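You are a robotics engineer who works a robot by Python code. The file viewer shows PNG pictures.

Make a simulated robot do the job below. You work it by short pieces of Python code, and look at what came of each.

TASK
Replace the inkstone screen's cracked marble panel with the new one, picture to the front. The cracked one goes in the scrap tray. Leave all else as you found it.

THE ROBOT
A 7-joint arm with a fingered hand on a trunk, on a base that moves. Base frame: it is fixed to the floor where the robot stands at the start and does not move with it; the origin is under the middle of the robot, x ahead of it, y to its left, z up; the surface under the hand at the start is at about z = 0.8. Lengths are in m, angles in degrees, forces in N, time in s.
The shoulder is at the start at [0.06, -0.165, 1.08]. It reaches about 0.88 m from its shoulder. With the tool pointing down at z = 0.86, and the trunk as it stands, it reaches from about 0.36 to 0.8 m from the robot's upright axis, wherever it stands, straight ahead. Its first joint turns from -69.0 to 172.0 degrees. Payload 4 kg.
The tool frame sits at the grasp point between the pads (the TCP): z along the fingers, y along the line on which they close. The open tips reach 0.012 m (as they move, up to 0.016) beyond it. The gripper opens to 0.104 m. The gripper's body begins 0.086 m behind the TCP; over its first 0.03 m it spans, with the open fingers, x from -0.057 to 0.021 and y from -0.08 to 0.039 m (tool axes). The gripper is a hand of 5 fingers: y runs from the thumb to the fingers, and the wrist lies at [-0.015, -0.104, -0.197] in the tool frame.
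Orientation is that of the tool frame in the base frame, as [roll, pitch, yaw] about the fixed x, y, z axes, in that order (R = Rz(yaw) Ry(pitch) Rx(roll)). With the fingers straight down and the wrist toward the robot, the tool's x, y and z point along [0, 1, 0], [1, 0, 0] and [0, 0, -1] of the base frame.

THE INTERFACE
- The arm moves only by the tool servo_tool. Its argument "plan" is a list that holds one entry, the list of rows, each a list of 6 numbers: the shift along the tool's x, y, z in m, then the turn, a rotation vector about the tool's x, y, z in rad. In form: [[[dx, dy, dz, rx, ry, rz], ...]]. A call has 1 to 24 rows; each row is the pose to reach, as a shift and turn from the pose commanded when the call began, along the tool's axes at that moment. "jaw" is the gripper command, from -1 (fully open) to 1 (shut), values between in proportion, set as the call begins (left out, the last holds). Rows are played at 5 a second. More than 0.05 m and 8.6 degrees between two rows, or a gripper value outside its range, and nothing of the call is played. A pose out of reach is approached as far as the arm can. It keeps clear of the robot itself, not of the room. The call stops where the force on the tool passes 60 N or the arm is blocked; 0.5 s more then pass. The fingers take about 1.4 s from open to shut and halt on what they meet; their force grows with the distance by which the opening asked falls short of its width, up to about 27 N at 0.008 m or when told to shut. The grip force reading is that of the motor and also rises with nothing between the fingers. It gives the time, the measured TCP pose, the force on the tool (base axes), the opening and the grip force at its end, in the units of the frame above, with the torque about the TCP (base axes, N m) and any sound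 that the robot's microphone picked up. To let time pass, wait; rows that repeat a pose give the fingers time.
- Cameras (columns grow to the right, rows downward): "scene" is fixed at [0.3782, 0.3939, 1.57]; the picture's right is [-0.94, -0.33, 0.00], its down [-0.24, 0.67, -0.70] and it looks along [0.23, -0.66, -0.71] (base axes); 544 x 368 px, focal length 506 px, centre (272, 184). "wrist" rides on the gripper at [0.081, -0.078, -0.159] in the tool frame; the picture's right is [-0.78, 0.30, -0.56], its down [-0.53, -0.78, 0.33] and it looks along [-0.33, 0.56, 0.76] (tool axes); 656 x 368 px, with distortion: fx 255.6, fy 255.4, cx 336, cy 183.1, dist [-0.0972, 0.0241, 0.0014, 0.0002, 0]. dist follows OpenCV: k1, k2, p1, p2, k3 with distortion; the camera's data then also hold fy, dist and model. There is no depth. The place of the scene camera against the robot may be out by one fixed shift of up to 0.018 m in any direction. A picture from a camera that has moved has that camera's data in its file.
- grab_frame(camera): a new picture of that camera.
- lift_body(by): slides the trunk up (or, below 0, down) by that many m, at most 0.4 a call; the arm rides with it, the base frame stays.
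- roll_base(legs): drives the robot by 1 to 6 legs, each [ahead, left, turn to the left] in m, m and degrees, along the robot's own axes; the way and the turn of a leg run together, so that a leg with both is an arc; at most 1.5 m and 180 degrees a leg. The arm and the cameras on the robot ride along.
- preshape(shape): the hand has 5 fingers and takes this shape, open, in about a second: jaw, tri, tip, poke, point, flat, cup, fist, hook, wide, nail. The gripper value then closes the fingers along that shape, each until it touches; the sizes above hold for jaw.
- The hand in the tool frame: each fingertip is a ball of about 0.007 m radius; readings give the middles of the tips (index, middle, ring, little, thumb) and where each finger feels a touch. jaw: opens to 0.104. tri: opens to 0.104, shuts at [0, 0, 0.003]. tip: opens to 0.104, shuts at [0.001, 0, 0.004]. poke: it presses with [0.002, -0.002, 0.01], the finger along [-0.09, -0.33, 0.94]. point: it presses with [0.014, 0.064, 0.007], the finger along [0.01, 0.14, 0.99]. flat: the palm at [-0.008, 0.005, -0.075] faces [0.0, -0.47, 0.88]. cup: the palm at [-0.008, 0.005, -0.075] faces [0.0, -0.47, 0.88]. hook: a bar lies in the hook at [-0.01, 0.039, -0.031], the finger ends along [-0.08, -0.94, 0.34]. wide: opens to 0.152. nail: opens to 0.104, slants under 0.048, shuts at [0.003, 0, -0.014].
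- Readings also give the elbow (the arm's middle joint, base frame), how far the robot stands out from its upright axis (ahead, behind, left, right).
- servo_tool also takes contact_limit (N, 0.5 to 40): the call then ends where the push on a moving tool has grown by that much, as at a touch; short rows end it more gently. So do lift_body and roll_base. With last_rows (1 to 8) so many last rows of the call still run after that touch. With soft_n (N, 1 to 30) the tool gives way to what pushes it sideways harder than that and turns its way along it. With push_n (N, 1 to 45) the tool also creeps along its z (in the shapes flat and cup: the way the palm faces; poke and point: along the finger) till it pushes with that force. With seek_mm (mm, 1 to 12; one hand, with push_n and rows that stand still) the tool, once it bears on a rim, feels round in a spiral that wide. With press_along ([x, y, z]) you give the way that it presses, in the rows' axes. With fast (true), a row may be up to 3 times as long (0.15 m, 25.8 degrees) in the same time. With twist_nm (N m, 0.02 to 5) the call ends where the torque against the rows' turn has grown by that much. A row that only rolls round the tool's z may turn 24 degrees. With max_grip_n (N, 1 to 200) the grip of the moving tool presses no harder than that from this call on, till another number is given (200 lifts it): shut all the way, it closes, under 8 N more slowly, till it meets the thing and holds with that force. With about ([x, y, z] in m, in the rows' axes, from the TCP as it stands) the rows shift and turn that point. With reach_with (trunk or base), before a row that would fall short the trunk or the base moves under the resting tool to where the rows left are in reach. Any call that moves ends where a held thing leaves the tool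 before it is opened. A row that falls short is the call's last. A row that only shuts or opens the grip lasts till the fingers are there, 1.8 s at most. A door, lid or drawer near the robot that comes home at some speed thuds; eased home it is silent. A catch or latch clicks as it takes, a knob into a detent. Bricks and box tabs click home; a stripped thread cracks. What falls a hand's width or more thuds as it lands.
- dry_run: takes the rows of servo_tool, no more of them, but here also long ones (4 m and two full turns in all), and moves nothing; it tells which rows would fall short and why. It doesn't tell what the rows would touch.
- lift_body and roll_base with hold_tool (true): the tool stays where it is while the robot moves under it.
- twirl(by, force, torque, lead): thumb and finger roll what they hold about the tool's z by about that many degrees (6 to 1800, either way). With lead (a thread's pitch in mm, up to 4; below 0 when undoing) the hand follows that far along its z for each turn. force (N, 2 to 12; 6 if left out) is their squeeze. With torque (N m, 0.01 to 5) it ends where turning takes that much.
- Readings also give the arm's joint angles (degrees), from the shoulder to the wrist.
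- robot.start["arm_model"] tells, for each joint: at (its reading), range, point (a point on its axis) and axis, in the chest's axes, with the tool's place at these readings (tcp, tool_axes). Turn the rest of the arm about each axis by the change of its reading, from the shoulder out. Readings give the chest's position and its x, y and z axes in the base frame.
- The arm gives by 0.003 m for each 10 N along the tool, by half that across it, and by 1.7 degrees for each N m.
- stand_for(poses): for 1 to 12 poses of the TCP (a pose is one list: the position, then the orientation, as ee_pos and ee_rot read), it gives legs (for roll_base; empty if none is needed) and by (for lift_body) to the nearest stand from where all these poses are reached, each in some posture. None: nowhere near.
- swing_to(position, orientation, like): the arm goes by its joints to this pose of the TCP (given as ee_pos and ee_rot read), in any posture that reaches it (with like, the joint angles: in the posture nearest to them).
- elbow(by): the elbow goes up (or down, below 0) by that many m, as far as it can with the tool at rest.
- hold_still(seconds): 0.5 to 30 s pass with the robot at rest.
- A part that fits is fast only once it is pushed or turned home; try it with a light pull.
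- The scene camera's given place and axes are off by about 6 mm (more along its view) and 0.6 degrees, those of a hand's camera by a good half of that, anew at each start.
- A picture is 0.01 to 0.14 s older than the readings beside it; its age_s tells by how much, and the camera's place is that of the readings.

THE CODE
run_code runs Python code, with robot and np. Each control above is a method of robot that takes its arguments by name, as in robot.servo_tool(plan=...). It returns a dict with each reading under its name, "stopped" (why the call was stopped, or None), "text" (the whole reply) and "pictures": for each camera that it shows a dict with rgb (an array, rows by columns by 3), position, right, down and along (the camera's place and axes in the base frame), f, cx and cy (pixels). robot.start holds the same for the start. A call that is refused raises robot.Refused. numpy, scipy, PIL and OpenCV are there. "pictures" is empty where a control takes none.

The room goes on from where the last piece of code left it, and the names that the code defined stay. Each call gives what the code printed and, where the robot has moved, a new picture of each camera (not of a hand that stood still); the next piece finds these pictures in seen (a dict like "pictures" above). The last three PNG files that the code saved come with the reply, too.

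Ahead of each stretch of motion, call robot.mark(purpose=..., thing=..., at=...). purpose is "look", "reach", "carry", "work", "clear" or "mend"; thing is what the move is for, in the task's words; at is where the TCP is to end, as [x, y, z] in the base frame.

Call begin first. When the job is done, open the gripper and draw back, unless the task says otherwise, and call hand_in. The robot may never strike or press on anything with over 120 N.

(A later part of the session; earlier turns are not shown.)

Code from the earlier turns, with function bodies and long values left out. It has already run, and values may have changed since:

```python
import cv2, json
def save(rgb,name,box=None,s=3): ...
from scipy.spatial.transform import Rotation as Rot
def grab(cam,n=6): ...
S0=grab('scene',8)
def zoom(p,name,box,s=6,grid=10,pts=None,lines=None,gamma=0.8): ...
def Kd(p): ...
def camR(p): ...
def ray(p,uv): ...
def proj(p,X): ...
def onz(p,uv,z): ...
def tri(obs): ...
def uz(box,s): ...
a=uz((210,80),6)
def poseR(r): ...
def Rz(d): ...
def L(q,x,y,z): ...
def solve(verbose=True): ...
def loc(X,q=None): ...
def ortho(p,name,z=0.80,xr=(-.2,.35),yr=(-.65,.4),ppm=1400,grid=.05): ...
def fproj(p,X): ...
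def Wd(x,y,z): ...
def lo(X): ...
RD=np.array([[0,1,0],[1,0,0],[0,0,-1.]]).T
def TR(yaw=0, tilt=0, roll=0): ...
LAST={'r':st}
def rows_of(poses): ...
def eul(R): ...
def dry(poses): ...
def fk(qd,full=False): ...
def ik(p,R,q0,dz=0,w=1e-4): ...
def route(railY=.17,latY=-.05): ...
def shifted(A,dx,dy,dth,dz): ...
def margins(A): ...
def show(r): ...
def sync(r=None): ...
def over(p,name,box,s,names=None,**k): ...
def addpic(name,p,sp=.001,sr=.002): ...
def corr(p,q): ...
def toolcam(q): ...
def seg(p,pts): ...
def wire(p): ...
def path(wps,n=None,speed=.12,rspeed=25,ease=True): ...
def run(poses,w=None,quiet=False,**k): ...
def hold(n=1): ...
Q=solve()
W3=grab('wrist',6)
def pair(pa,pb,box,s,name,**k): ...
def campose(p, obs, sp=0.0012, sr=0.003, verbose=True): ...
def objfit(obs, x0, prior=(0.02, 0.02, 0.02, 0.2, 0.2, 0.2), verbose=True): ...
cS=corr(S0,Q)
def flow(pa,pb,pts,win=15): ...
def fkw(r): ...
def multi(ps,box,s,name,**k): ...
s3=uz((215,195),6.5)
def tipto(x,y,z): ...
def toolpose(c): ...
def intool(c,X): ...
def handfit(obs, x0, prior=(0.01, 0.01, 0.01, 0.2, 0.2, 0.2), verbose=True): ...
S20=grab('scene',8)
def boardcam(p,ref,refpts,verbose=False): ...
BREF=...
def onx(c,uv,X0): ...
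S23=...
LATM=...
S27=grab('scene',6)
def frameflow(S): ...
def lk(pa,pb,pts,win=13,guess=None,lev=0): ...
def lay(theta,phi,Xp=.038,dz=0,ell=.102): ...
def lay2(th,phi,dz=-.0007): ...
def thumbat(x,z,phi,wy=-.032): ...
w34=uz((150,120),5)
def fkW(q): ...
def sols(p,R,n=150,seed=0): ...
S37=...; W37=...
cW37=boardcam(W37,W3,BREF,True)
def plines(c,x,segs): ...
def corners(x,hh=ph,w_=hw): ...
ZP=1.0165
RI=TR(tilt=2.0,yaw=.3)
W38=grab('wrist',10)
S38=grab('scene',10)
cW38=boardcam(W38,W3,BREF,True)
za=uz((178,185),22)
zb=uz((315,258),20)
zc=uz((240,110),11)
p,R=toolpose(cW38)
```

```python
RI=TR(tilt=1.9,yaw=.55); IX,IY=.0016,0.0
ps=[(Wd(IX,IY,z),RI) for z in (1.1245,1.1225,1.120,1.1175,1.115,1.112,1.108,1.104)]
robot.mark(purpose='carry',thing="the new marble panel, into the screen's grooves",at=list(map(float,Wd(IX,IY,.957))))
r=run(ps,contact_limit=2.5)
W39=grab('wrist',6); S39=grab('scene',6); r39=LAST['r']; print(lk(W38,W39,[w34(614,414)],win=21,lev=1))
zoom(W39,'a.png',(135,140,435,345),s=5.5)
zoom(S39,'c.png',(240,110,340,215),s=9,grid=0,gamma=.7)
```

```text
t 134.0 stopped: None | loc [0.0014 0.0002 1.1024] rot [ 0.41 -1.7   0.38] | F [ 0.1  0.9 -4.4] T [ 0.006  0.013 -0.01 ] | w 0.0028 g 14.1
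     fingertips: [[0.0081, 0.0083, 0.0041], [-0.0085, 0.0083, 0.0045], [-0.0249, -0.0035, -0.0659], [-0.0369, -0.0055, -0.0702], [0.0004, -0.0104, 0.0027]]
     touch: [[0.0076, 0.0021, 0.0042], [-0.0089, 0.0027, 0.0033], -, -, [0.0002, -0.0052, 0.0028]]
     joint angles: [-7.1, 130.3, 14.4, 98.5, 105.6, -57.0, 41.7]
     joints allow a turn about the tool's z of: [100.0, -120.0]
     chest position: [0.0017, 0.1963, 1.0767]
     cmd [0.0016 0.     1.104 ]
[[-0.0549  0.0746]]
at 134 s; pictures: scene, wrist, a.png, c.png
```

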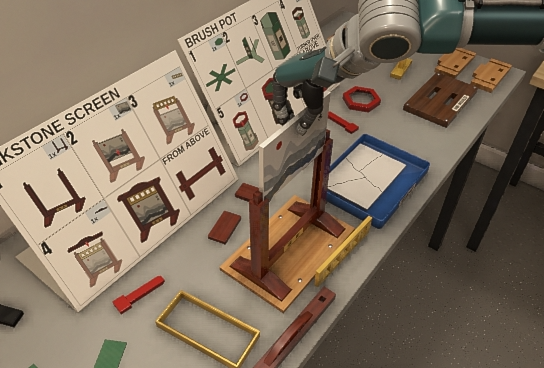

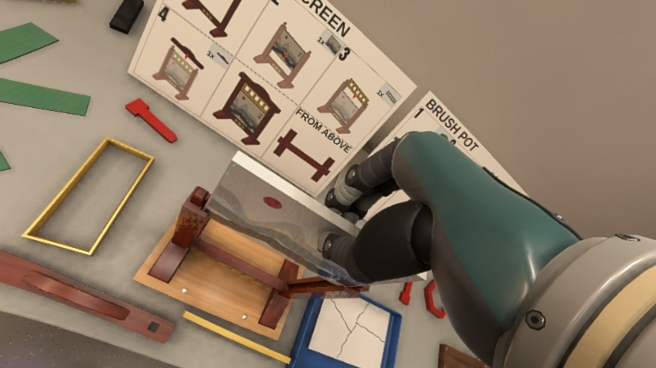

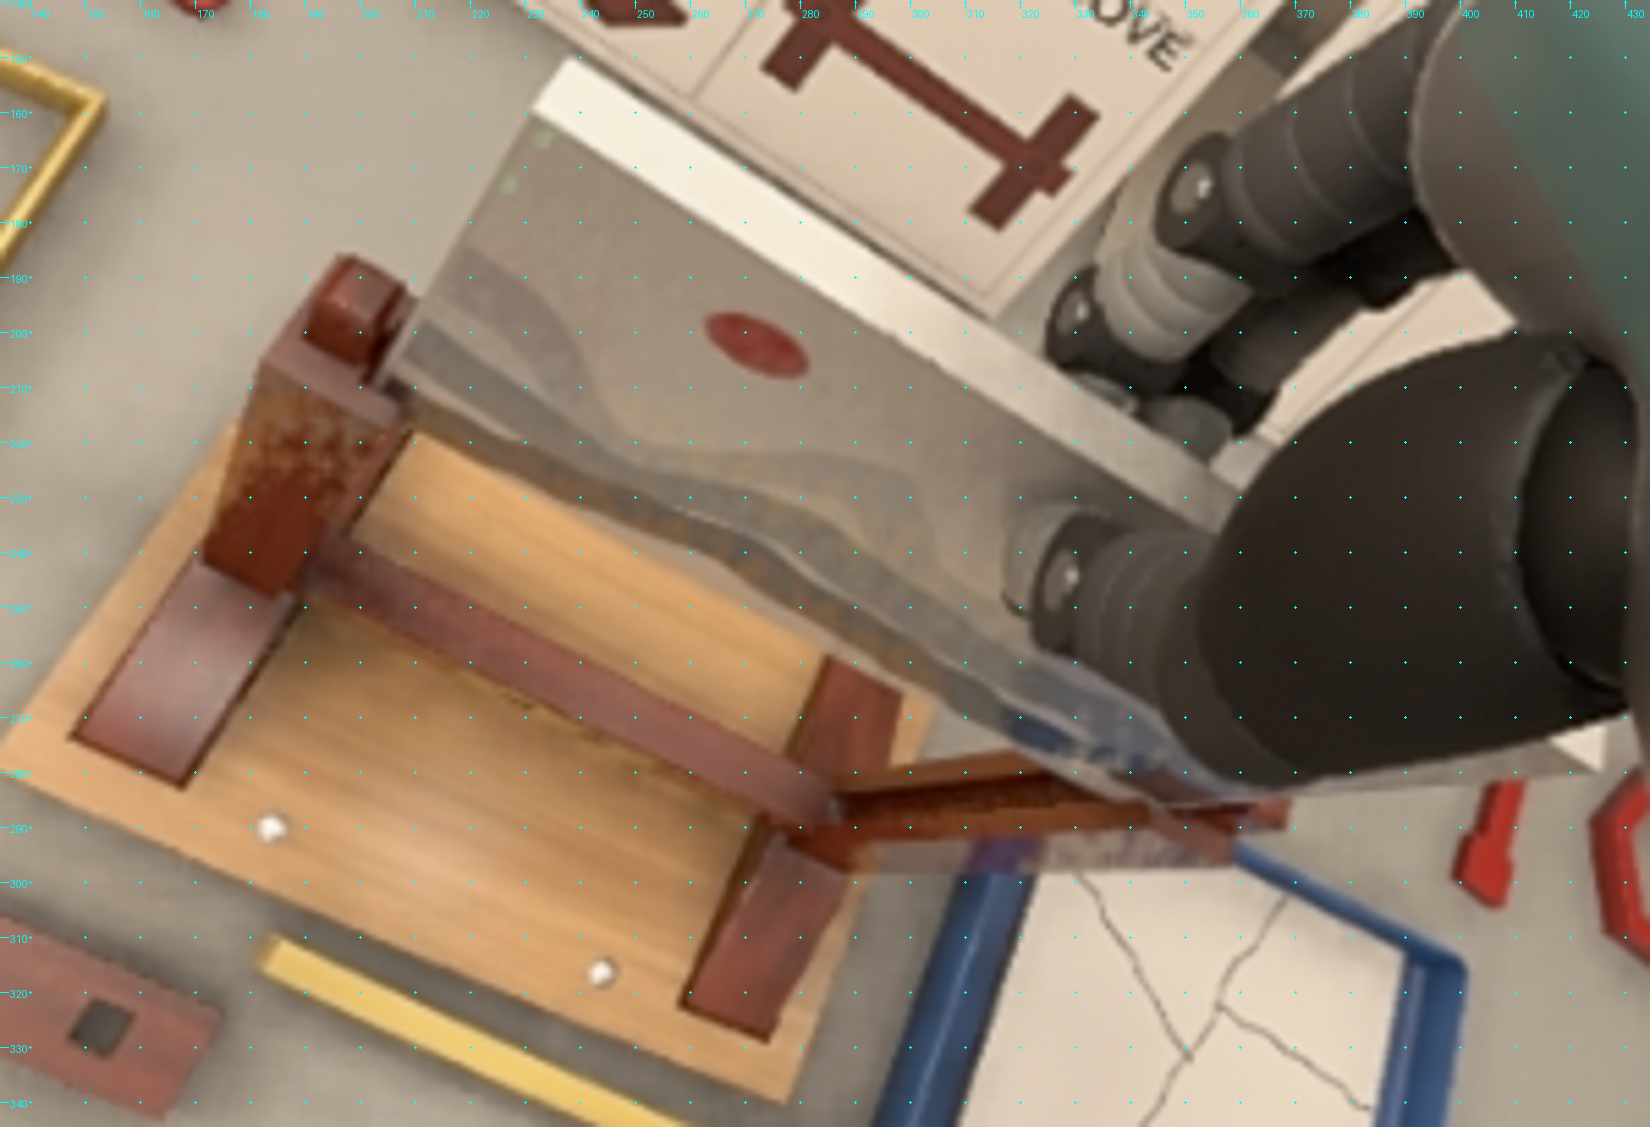

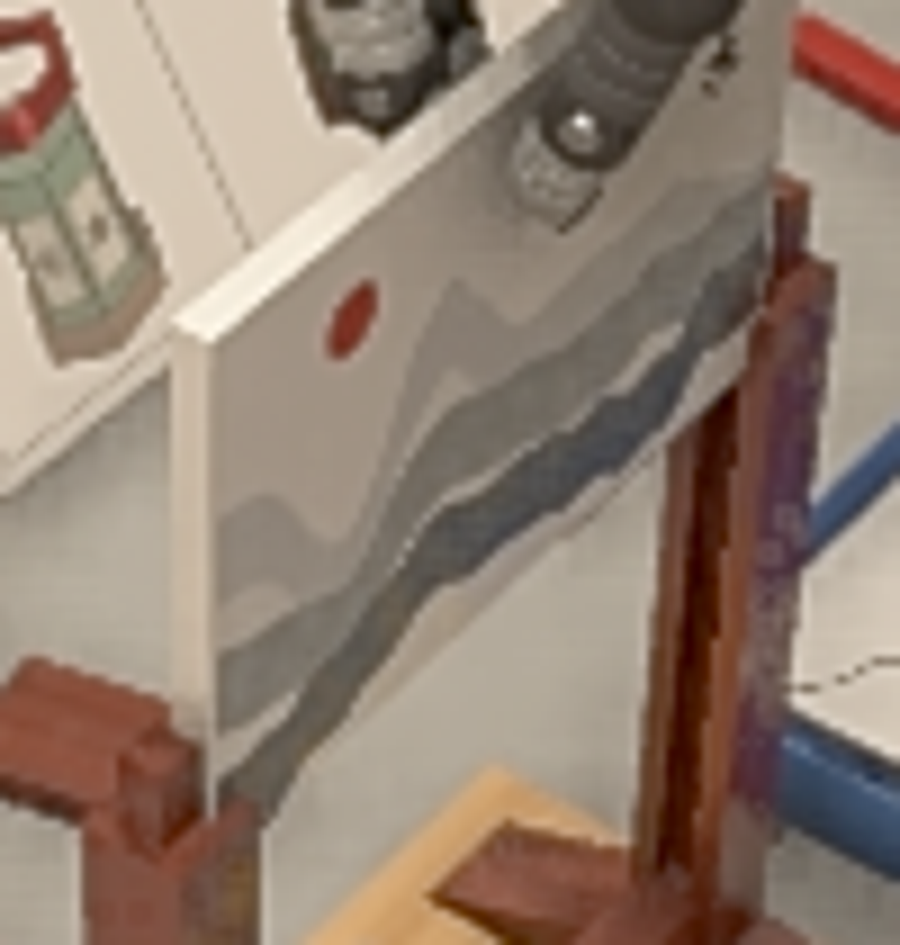

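```python
zs=np.r_[np.arange(1.098,.969,-.008),.966,.963,.9605,.9585,.9565,.9545]
ps=[(Wd(IX,IY,z),RI) for z in zs]; print(len(ps),robot.dry_run(plan=[rows_of(ps)])['text'].split('\n')[0])
r=run(ps,contact_limit=3.5)
W40=grab('wrist',6); S40=grab('scene',6); r40=LAST['r']
zoom(W40,'a.png',(110,60,450,345),s=4.5)
multi([S27,S40],(215,110,360,315),5,'c.png')
```

```text
23 every row is in reach
t 140.9 stopped: None | loc [ 0.0013 -0.0001  0.9547] rot [ 0.31 -1.8   0.38] | F [ 1.4 -0.7 -1.9] T [ 0.013 -0.006 -0.04 ] | w 0.0023 g 13.8
     fingertips: [[0.0081, 0.0083, 0.0041], [-0.0085, 0.0083, 0.0045], [-0.0249, -0.0035, -0.0659], [-0.0369, -0.0055, -0.0702], [0.0004, -0.0104, 0.0027]]
     touch: [[0.008, 0.0036, 0.0046], [-0.0094, 0.0038, 0.0034], -, -, [-0.0004, -0.0052, 0.003]]
     joint angles: [-15.7, 124.9, 5.8, 110.2, 82.7, -42.4, 61.1]
     joints allow a turn about the tool's z of: [150.0, -190.0]
     chest position: [0.0019, 0.1962, 1.0768]
     cmd [0.0016 0.     0.9545]
at 141 s; pictures: scene, wrist, a.png, c.png
```

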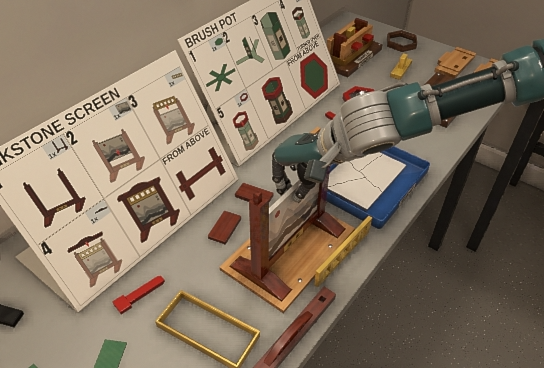

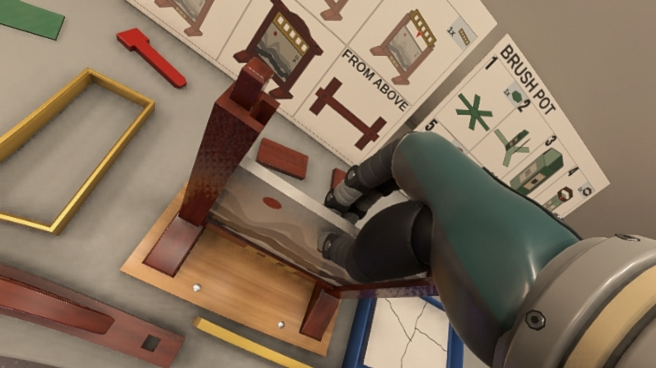

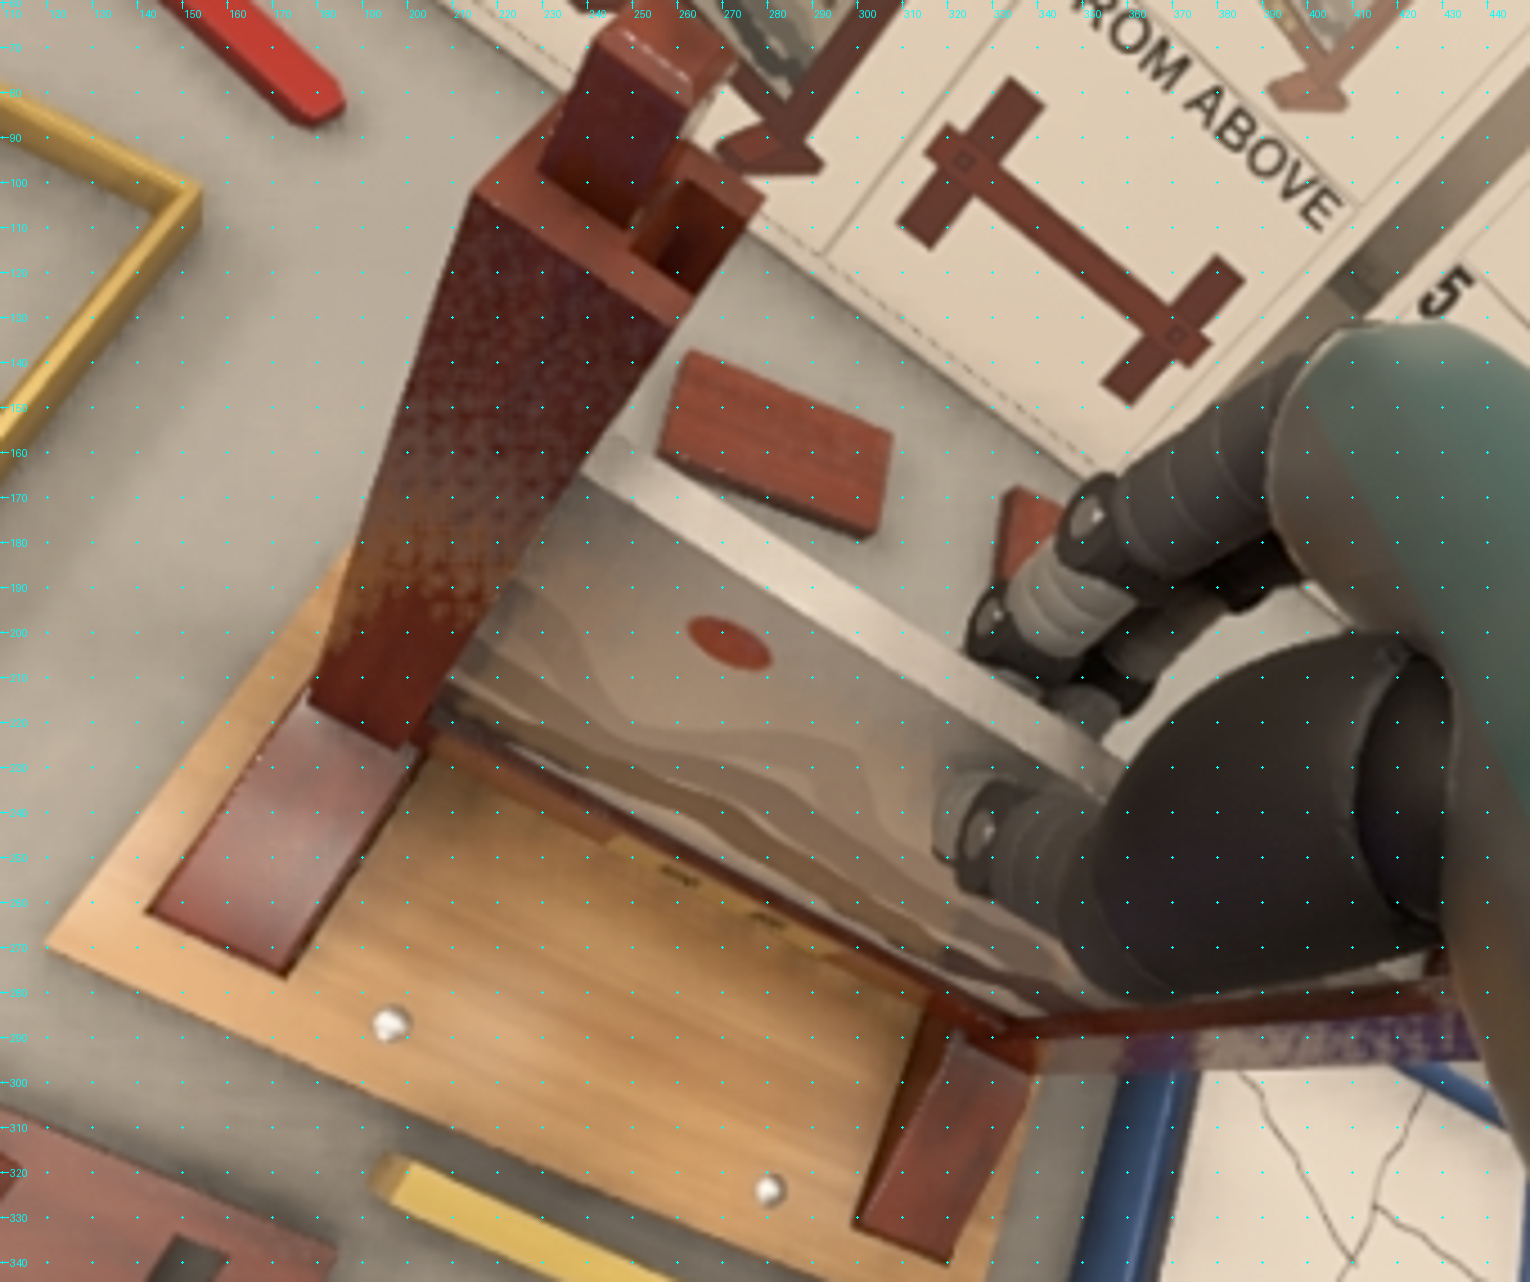

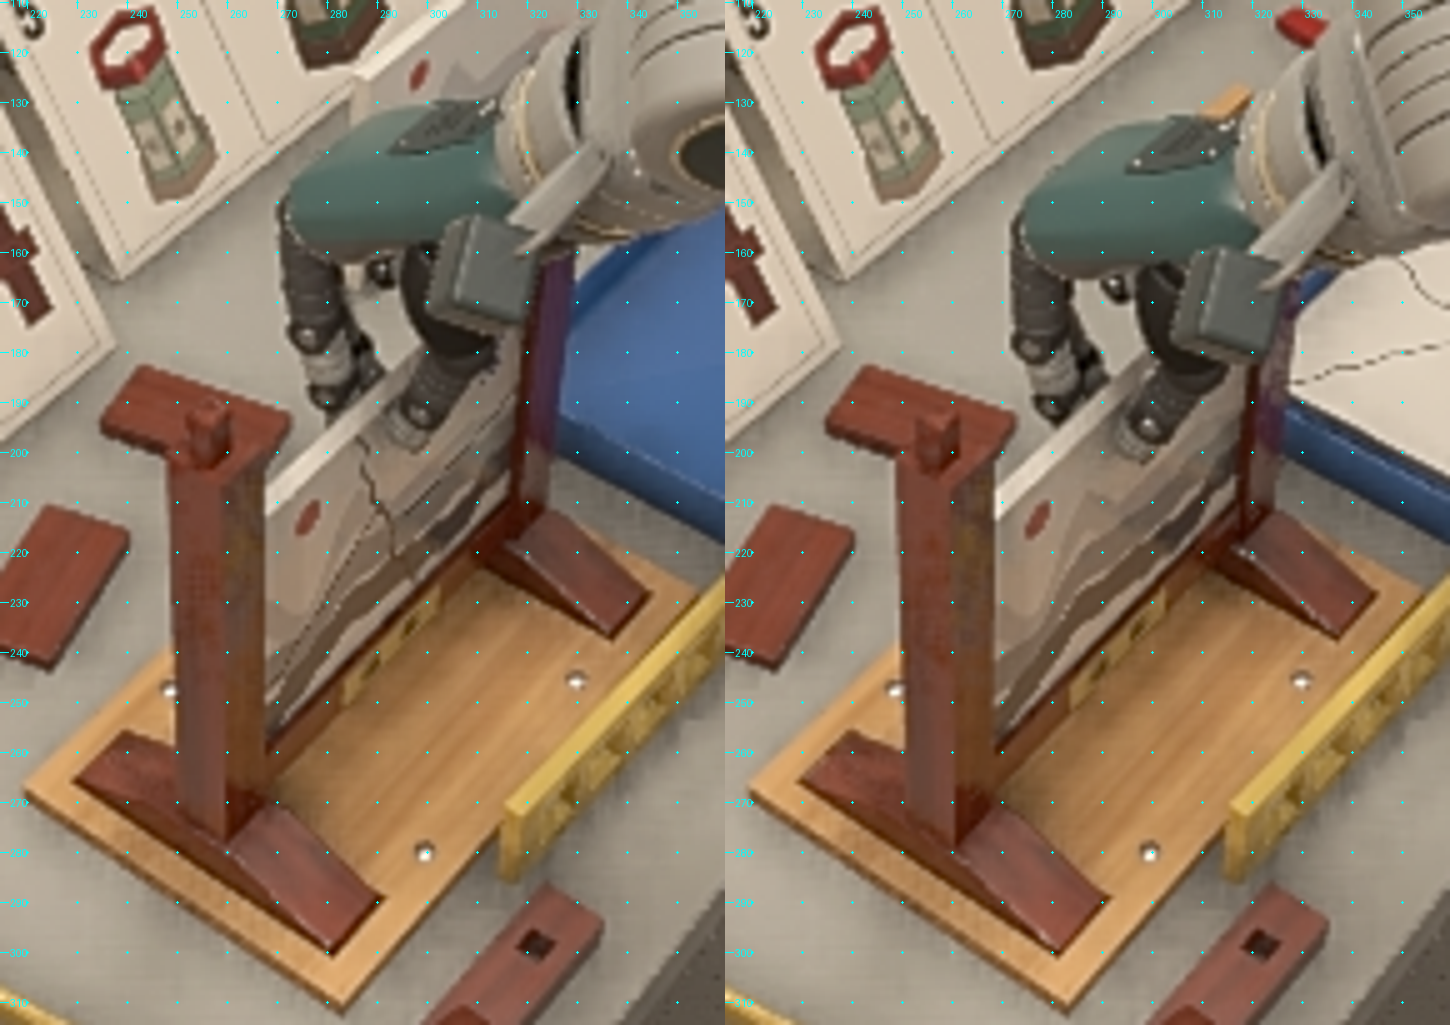

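```python
robot.mark(purpose='clear',thing="the new marble panel",at=list(map(float,Wd(0,0,1.0))))
r=run(hold(2),w=.036,quiet=True)
RLT=TR(yaw=-2.7); LG=(-.0888,-.0482)
ps=path([(Wd(.001,0,.985),TR(tilt=1)),(Wd(-.015,-.003,1.0),TR()),(Wd(-.06,-.018,.995),TR(yaw=-1)),(Wd(-.087,-.04,.93),RLT),(Wd(*LG,.865),RLT)],speed=.13)
later=[(Wd(*LG,.842),RLT),(Wd(-.088,-.04,.95),RLT),(Wd(-.06,-.01,1.075),TR()),(Wd(.002,0,1.075),TR()),(Wd(.002,0,1.012),TR()),(Wd(0,0,1.05),TR()),(Wd(-.09,.07,1.02),TR()),(Wd(-.11,.155,.9),TR()),(Wd(-.11,.155,.827),TR()),(Wd(-.09,.07,1.02),TR()),(Wd(0,0,1.075),TR())]
t=robot.dry_run(plan=[rows_of(ps+later[:24-len(ps)])])['text'].split('\n')[0]; print(len(ps),t)
if t.startswith('every'):
    robot.mark(purpose='reach',thing="the screen's gold lattice",at=list(map(float,Wd(*LG,.842))))
    r=run(ps)
    W41=grab('wrist',8); S41=grab('scene',6); r41=LAST['r']
    zoom(W41,'a.png',(160,120,450,320),s=5.5)
    multi([S23,S41],(235,115,345,285),6.5,'c.png')
```

```text
12 every row is in reach
t 145.9 stopped: None | loc [-0.0891 -0.0481  0.8657] rot [ 0.2   0.1  -2.42] | F [-0.1  0.5 -0.7] T [ 0.009  0.003 -0.02 ] | w 0.0355 g 0.1
     fingertips: [[0.0087, 0.0244, 0.0041], [-0.0089, 0.0256, 0.0036], [-0.0243, -0.0063, -0.0546], [-0.0361, -0.0086, -0.0622], [-0.0004, -0.0274, 0.0022]]
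     joint angles: [7.9, 112.2, -24.6, 126.6, 59.8, -45.7, 72.6]
     joints allow a turn about the tool's z of: [140.0, -20.0]
     chest position: [0.0009, 0.1951, 1.0767]
     cmd [-0.0888 -0.0482  0.865 ]
at 146 s; pictures: scene, wrist, a.png, c.png
```

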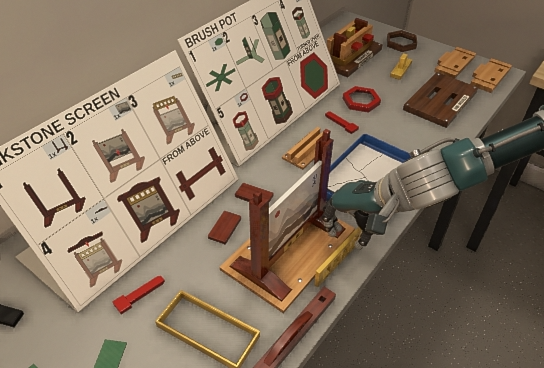

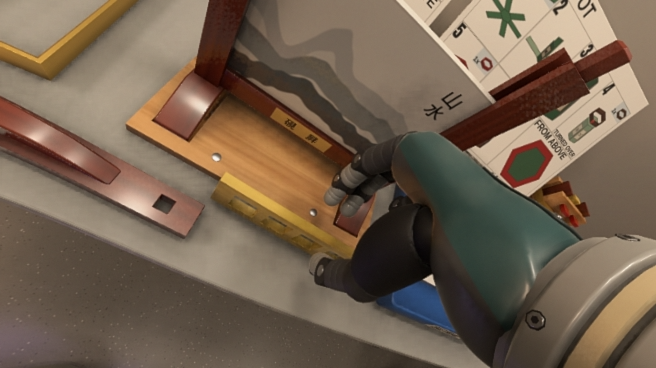

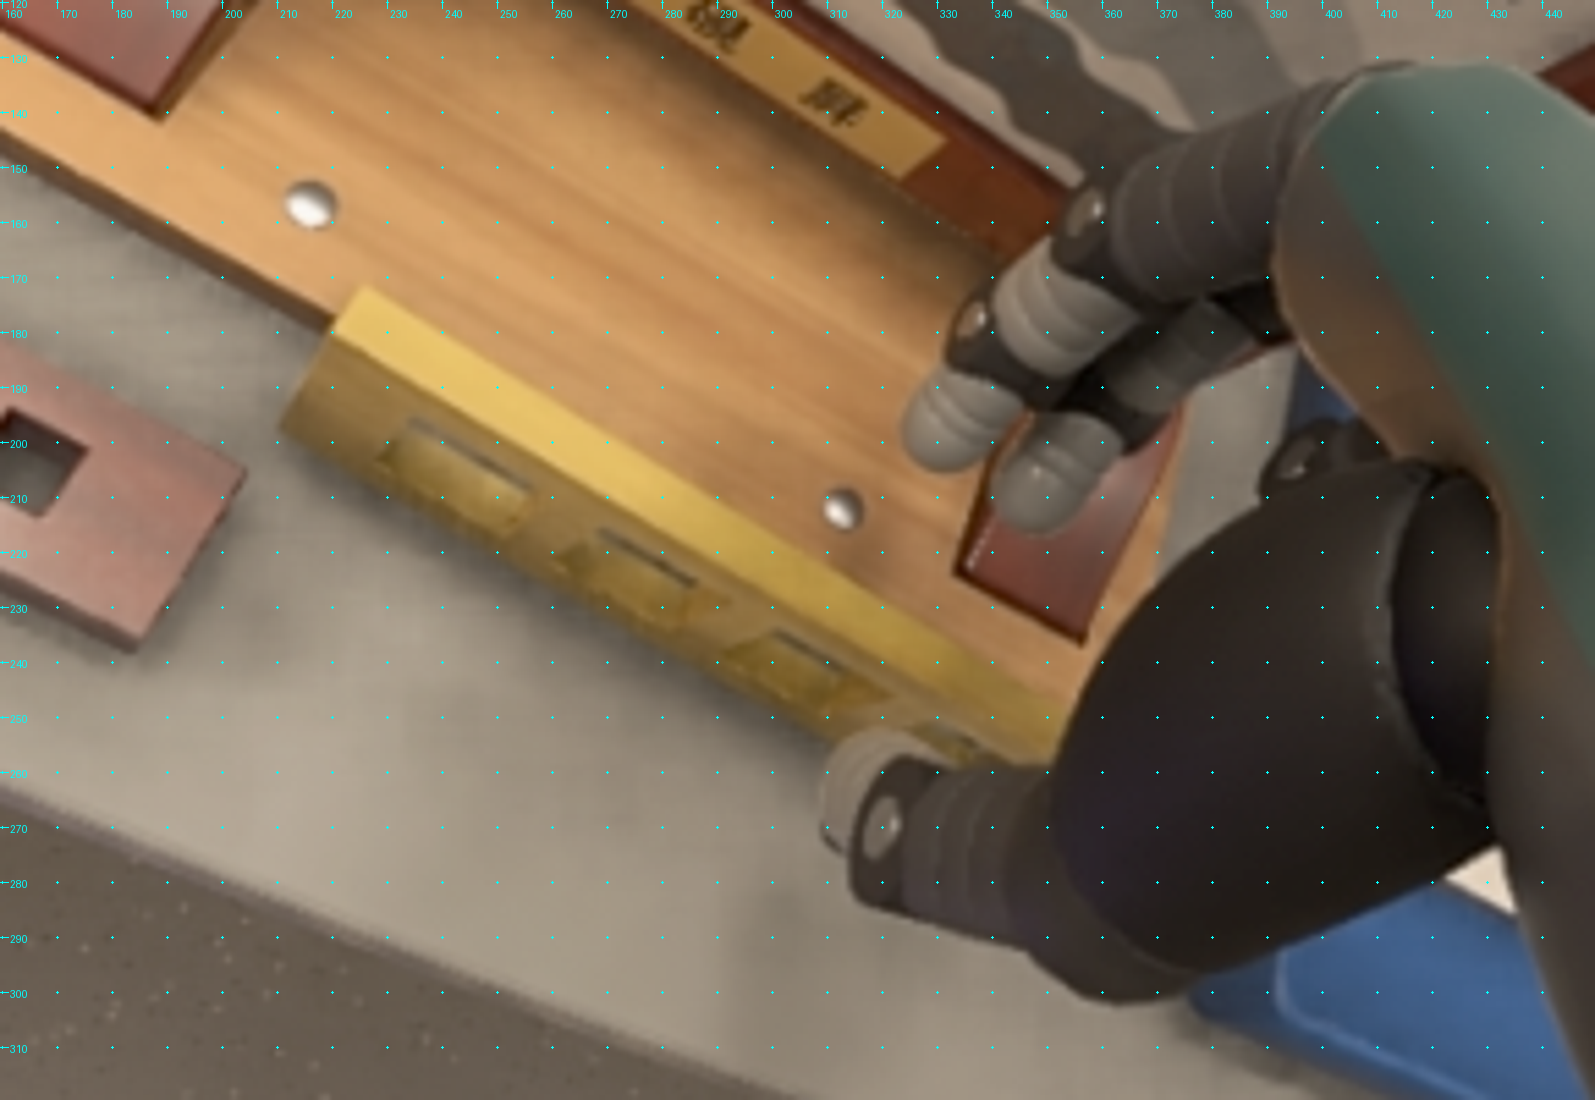

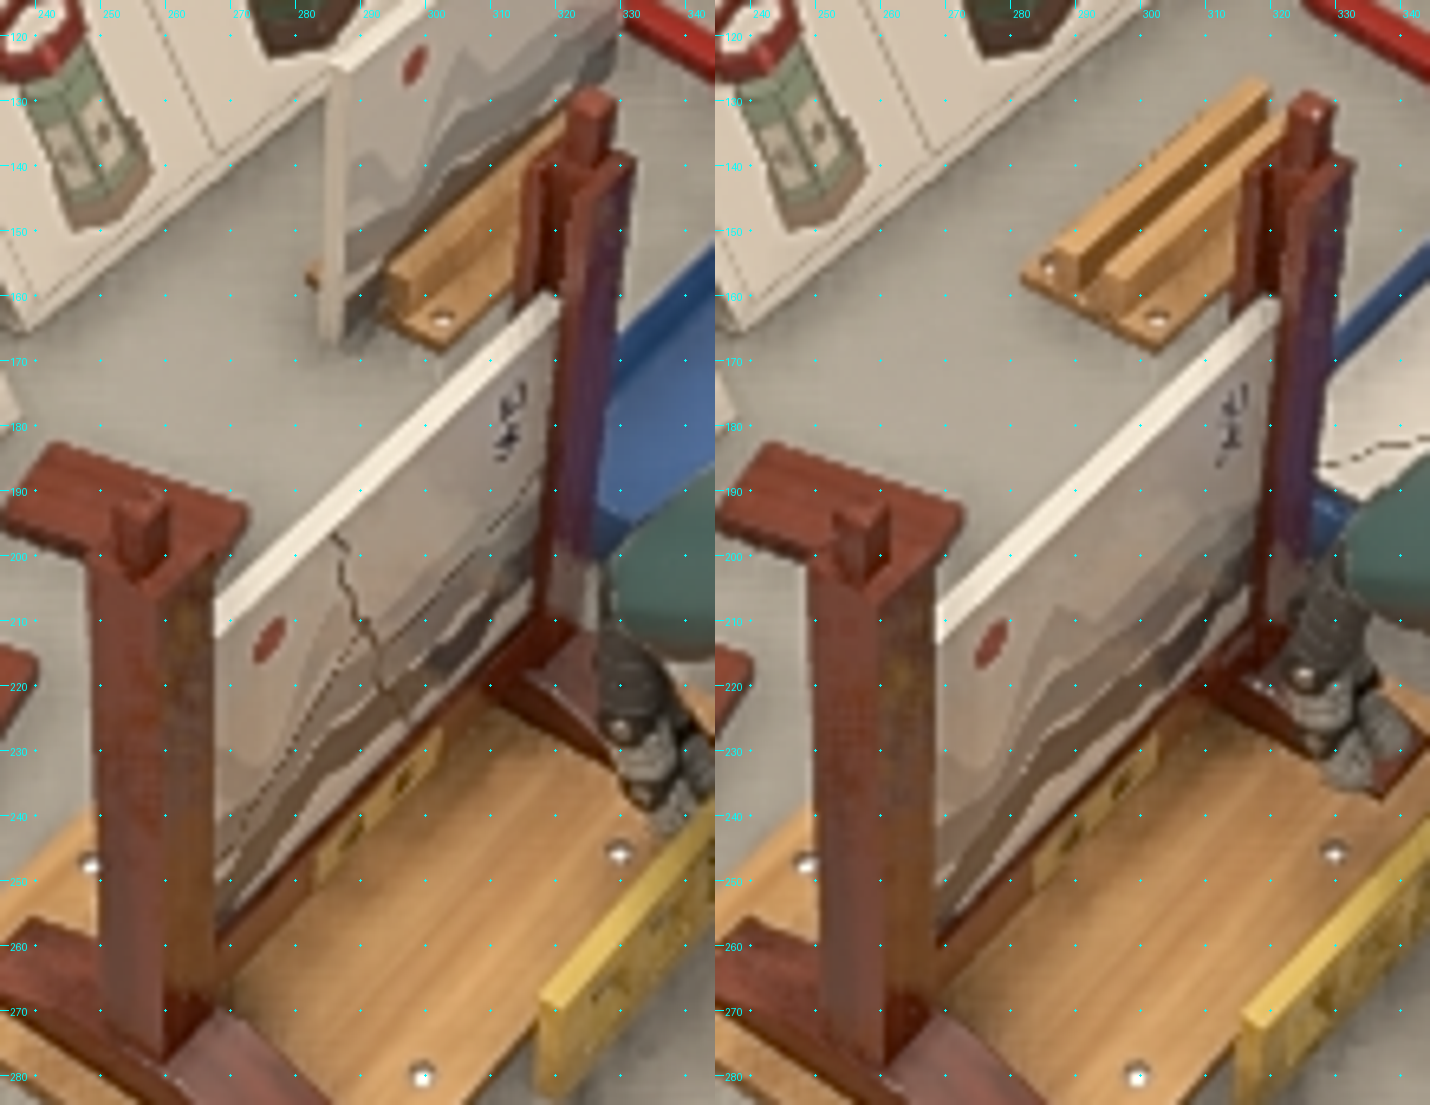

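```python
W41b=grab('wrist'); S41=grab('scene')
zoom(W41b,'a.png',(160,120,360,260),5.5,grid=0)
zoom(S41,'b.png',(150,60,420,300),4,grid=0)
u=uz((160,120),5.5)
obs=[(LATM[0],u(364,285),.5),(LATM[1],u(332,333),.5),(LATM[2],u(279,427),.7),(LATM[4],u(412,416),.7),(LATM[6],u(600,528),.7),(LATM[8],u(776,630),.7)]
x=handfit([(m,np.array(a),s) for m,a,s in obs],[0,0,-.02,0,0,0],prior=(.02,.02,.02,.01,.01,.2))
print(LAST['r']['text'])
```

```text
pos [-0.     -0.0005 -0.0223] ± [0.0008 0.0002 0.0014] rot [-0.09 -0.04 -0.23] ± [0.47 0.49 0.49]  res [ 0.4  0.2 -0.1 -0.1 -0.3 -0.1 -0.2  0.1 -0.2 -0.2  0.2  0. ]
t: 145.9
ee_pos: [0.4305, -0.1906, 0.8657]
ee_rot: [-179.9, -0.2, 68.9]
wrist_force: [0.1, 0.5, -0.7]
wrist_torque: [0.01, 0.0, -0.02]
gripper_width: 0.0355
gripper_force: 0.1
shape: tri
fingertips: [[0.0087, 0.0244, 0.0041], [-0.0089, 0.0256, 0.0036], [-0.0243, -0.0063, -0.0546], [-0.0361, -0.0086, -0.0622], [-0.0004, -0.0274, 0.0022]]
joint angles: [7.9, 112.2, -24.6, 126.6, 59.8, -45.7, 72.6]
elbow: [0.061, -0.2828, 1.1984]
joints allow a turn about the tool's z of: [140.0, -20.0]
trunk travel left (down, up): [-0.572, 0.338]
robot x, y, heading: [-0.0035, 0.2002, -0.0]
stands out: [0.488, 0.24, 0.24, 0.564]
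chest position: [0.0009, 0.1951, 1.0767]
chest axes: [[1.0, -0.0019, -0.0011], [0.0019, 1.0, 0.0039], [0.0011, -0.0039, 1.0]]
at 146 s; pictures: a.png, b.png
```

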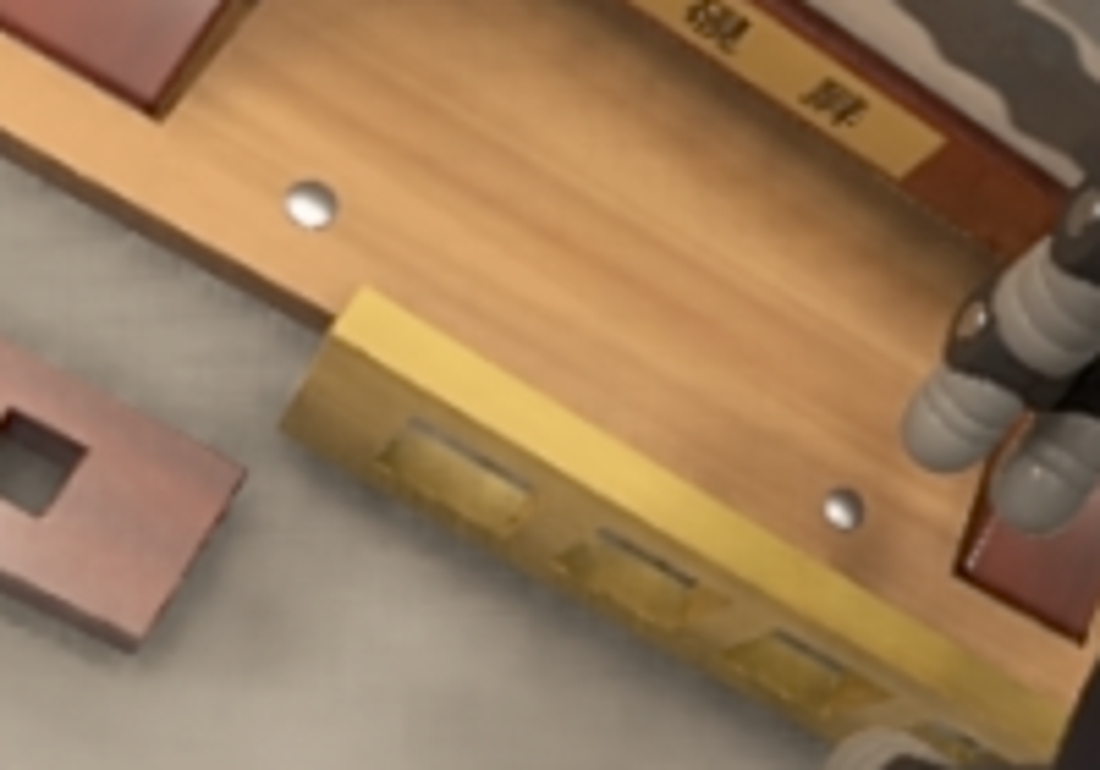

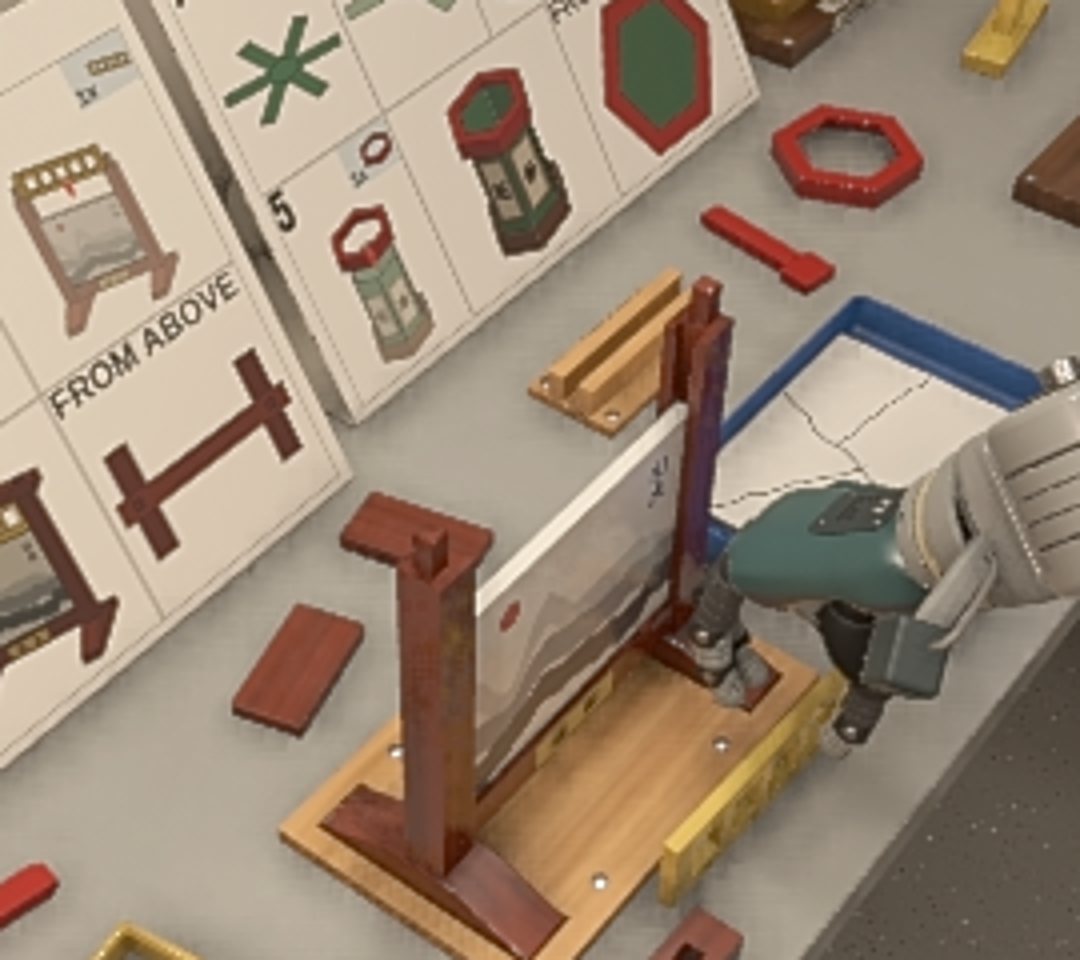

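```python
x=handfit([(m,np.array(a),s) for m,a,s in obs],[0,0,-.0205,0,0,0],prior=(.02,.02,.0007,.005,.005,.2))
d=Rz(-2.7)@np.array([x[0]+.0012,x[1],0]); print(d)
LG2=(LG[0]+float(np.clip(d[0],-.0015,.0015)),LG[1]+float(np.clip(d[1],-.001,.001)))
robot.mark(purpose='reach',thing='lattice',at=Wd(*LG2,.842).tolist())
r=run(path([(Wd(*LG2,.842),RLT)],speed=.04),w=.022)
r=run(hold(3),w=0,max_grip_n=7)
print(r['text'])
W42=grab('wrist'); zoom(W42,'a.png',(160,120,360,260),5.5,grid=0)
```

```text
pos [-0.0005 -0.0004 -0.0209] ± [0.0006 0.0002 0.0006] rot [-0.05 -0.03 -0.17] ± [0.27 0.27 0.46]  res [ 0.2 -0.1 -0.3 -0.2 -0.5 -0.  -0.2  0.1  0.2 -0.   0.9  0.4]
[ 0.0007 -0.0004  0.    ]
t 147.1 stopped: None | loc [-0.0879 -0.0488  0.8421] rot [ 0.2   0.1  -2.52] | F [ 0.  -0.4 -0.4] T [-0.013  0.006 -0.02 ] | w 0.0233 g 0.0
     fingertips: [[0.0081, 0.0186, 0.0044], [-0.0094, 0.0176, 0.004], [-0.0243, -0.0063, -0.0546], [-0.0361, -0.0086, -0.0622], [-0.0002, -0.0191, 0.0031]]
     joint angles: [6.3, 108.5, -25.4, 126.0, 54.9, -46.6, 74.3]
     joints allow a turn about the tool's z of: [140.0, -20.0]
     chest position: [0.001, 0.1951, 1.0767]
     cmd [-0.0881 -0.0486  0.842 ]
t 148.8 stopped: None | loc [-0.0882 -0.0494  0.8421] rot [ 0.2   0.1  -2.42] | F [ 0.7  0.1 -0.5] T [-0.016 -0.016 -0.02 ] | w 0.0054 g 7.0
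     mean force: [-0.1, -0.13, 0.12]
     fingertips: [[0.0096, 0.0101, 0.0045], [-0.0092, 0.0089, 0.0042], [-0.0246, -0.0063, -0.059], [-0.0354, -0.0079, -0.0645], [0.0014, -0.0092, 0.0029]]
     touch: [[0.0088, 0.0041, 0.0043], [-0.0087, 0.004, 0.0044], -, -, [0.0, -0.0043, 0.0035]]
     joint angles: [6.5, 108.7, -25.7, 126.0, 54.8, -46.3, 74.4]
     joints allow a turn about the tool's z of: [140.0, -20.0]
     chest position: [0.001, 0.1952, 1.0766]
     cmd [-0.0881 -0.0486  0.842 ]
t: 148.8
ee_pos: [0.4309, -0.1921, 0.8421]
ee_rot: [-179.9, -0.2, 68.9]
wrist_force: [0.7, -0.1, -0.5]
mean force: [-0.1, -0.13, 0.12]
wrist_torque: [-0.02, -0.01, -0.02]
gripper_width: 0.0054
gripper_force: 7.0
shape: tri
fingertips: [[0.0096, 0.0101, 0.0045], [-0.0092, 0.0089, 0.0042], [-0.0246, -0.0063, -0.059], [-0.0354, -0.0079, -0.0645], [0.0014, -0.0092, 0.0029]]
touch: [[0.0088, 0.0041, 0.0043], [-0.0087, 0.004, 0.0044], -, -, [0.0, -0.0043, 0.0035]]
joint angles: [6.5, 108.7, -25.7, 126.0, 54.8, -46.3, 74.4]
elbow: [0.0632, -0.2879, 1.1802]
joints allow a turn about the tool's z of: [140.0, -20.0]
trunk travel left (down, up): [-0.572, 0.338]
robot x, y, heading: [-0.0035, 0.2002, -0.0]
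stands out: [0.477, 0.24, 0.24, 0.569]
chest position: [0.001, 0.1952, 1.0766]
chest axes: [[1.0, -0.0019, -0.0011], [0.0019, 1.0, 0.0038], [0.0011, -0.0038, 1.0]]
at 149 s; pictures: scene, wrist, a.png
```

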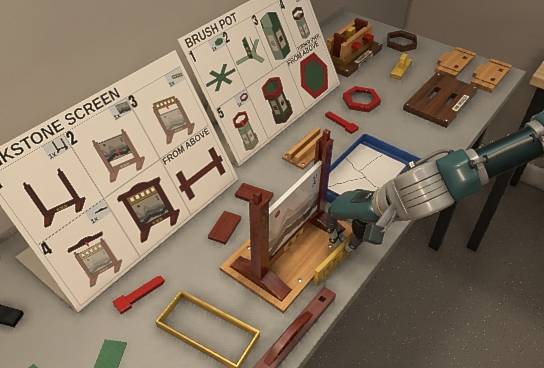

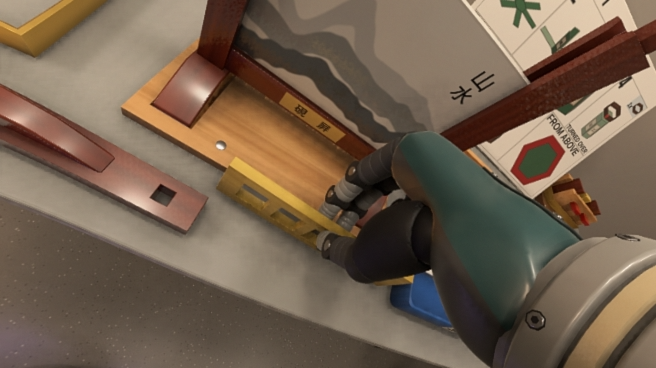

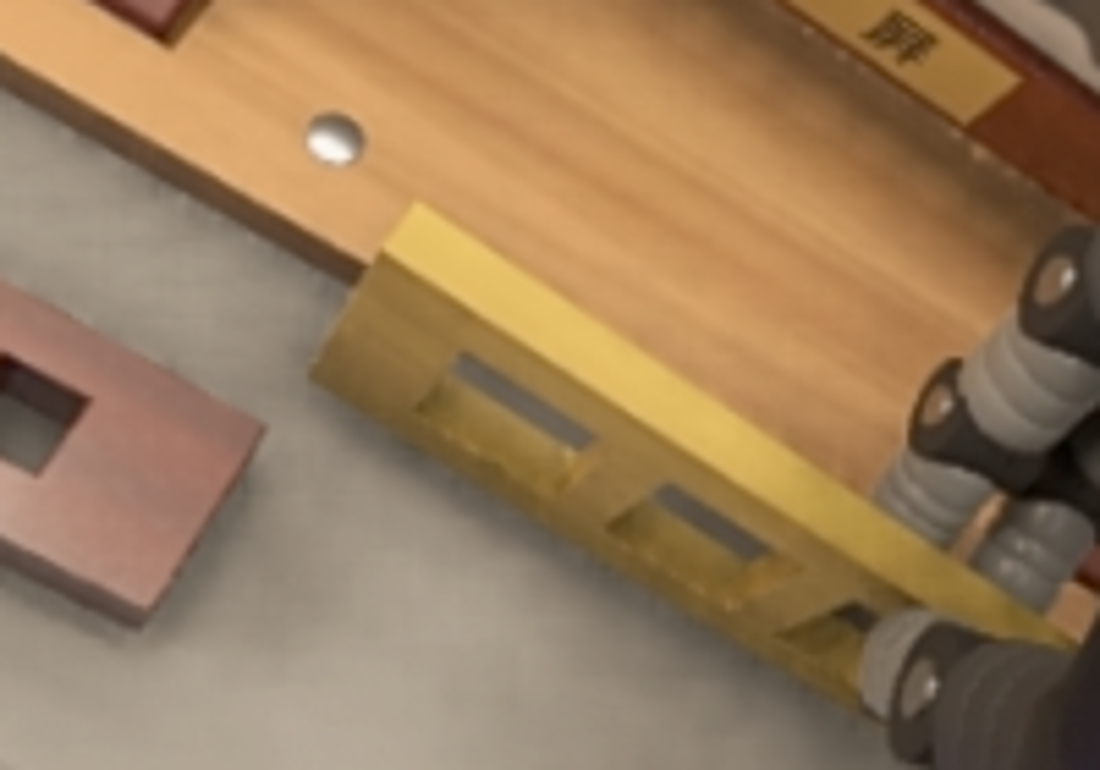

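```python
obs=[(LATM[0],u(416,201),.5),(LATM[1],u(381,250),.5),(LATM[2],u(310,376),.7),(LATM[4],u(460,350),.7),(LATM[6],u(662,483),.7)]
x=handfit([(m,np.array(a),s) for m,a,s in obs],[0,0,.003,0,0,0],prior=(.002,.02,.002,.1,.1,.2))
wps=[(Wd(*LG2,.87),RLT),(Wd(-.085,-.035,.96),TR(-2)),(Wd(-.07,-.01,1.06),TR(-.7)),(Wd(-.035,0,1.088),TR()),(Wd(.001,0,1.078),TR())]
P=path(wps,speed=.11)
print(len(P)); print(dry(P))
```

```text
pos [-0.0007 -0.0002  0.0018] ± [0.001  0.0002 0.0013] rot [-0.82  1.96 -2.13] ± [0.79 0.93 0.79]  res [ 0.2  0.1 -0.6 -0.3 -0.  -0.1  0.3  0.5  0.4 -0.2]
18
every row is in reach
fingertips at the last pose, as now bent (base frame): [[0.544, -0.169, 1.074], [0.537, -0.185, 1.074], [0.517, -0.195, 1.137], [0.512, -0.204, 1.143], [0.522, -0.17, 1.075]]
{'stopped': None, 'text': 'every row is in reach\nfingertips at the last pose, as now bent (base frame): [[0.544, -0.169, 1.074], [0.537, -0.185, 1.074], [0.517, -0.195, 1.137], [0.512, -0.204, 1.143], [0.522, -0.17, 1.075]]', 'every row is in reach': '', 'fingertips at the last pose, as now bent (base frame)': [[0.544, -0.169, 1.074], [0.537, -0.185, 1.074], [0.517, -0.195, 1.137], [0.512, -0.204, 1.143], [0.522, -0.17, 1.075]], 'pictures': {}}
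at 149 s; pictures: scene, wrist
```

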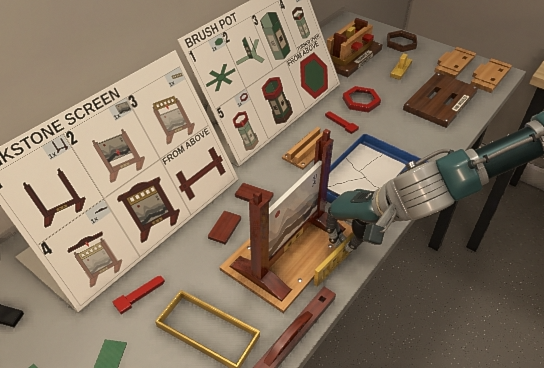

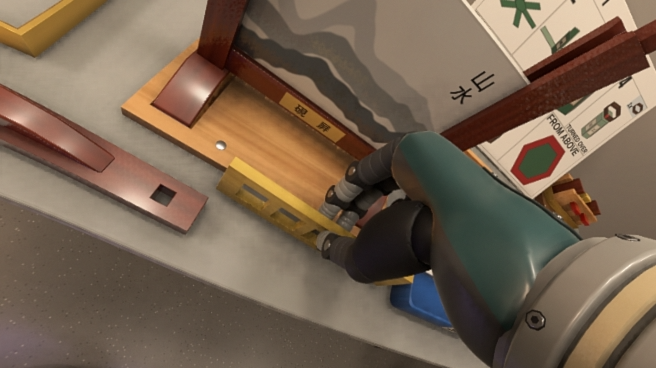

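```python
wps=[(Wd(*LG2,.87),RLT),(Wd(-.085,-.035,.96),TR(-1.5)),(Wd(-.07,-.01,1.06),TR(.3)),(Wd(-.035,0,1.09),TR(1.5)),(Wd(.001,0,1.082),TR(2))]
P=path(wps,speed=.10)
robot.mark(purpose='carry',thing='lattice',at=Wd(.001,0,1.014).tolist())
r=run(P)
W43=grab('wrist'); S43=grab('scene')
zoom(W43,'a.png',(160,120,360,260),5.5,grid=0)
zoom(S43,'b.png',(235,60,375,210),7,grid=0)
```

```text
t 153.2 stopped: None | loc [0.0012 0.0001 1.0818] rot [-0.01  0.3   2.08] | F [ 0.8 -0.1 -0.1] T [-0.013  0.006 -0.03 ] | w 0.006 g 7.1
     fingertips: [[0.008, 0.0087, 0.0038], [-0.0091, 0.0077, 0.0032], [-0.025, -0.0054, -0.0647], [-0.0368, -0.0063, -0.0717], [-0.0001, -0.0102, 0.0036]]
     touch: [[0.0091, 0.0039, 0.0031], [-0.008, 0.0029, 0.0027], -, -, [-0.0001, -0.0053, 0.0028]]
     joint angles: [-8.6, 130.4, 12.7, 98.8, 107.1, -55.1, 39.4]
     joints allow a turn about the tool's z of: [110.0, -120.0]
     chest position: [0.0019, 0.1972, 1.0772]
     cmd [0.001 0.    1.082]
at 153 s; pictures: scene, wrist, a.png, b.png
```

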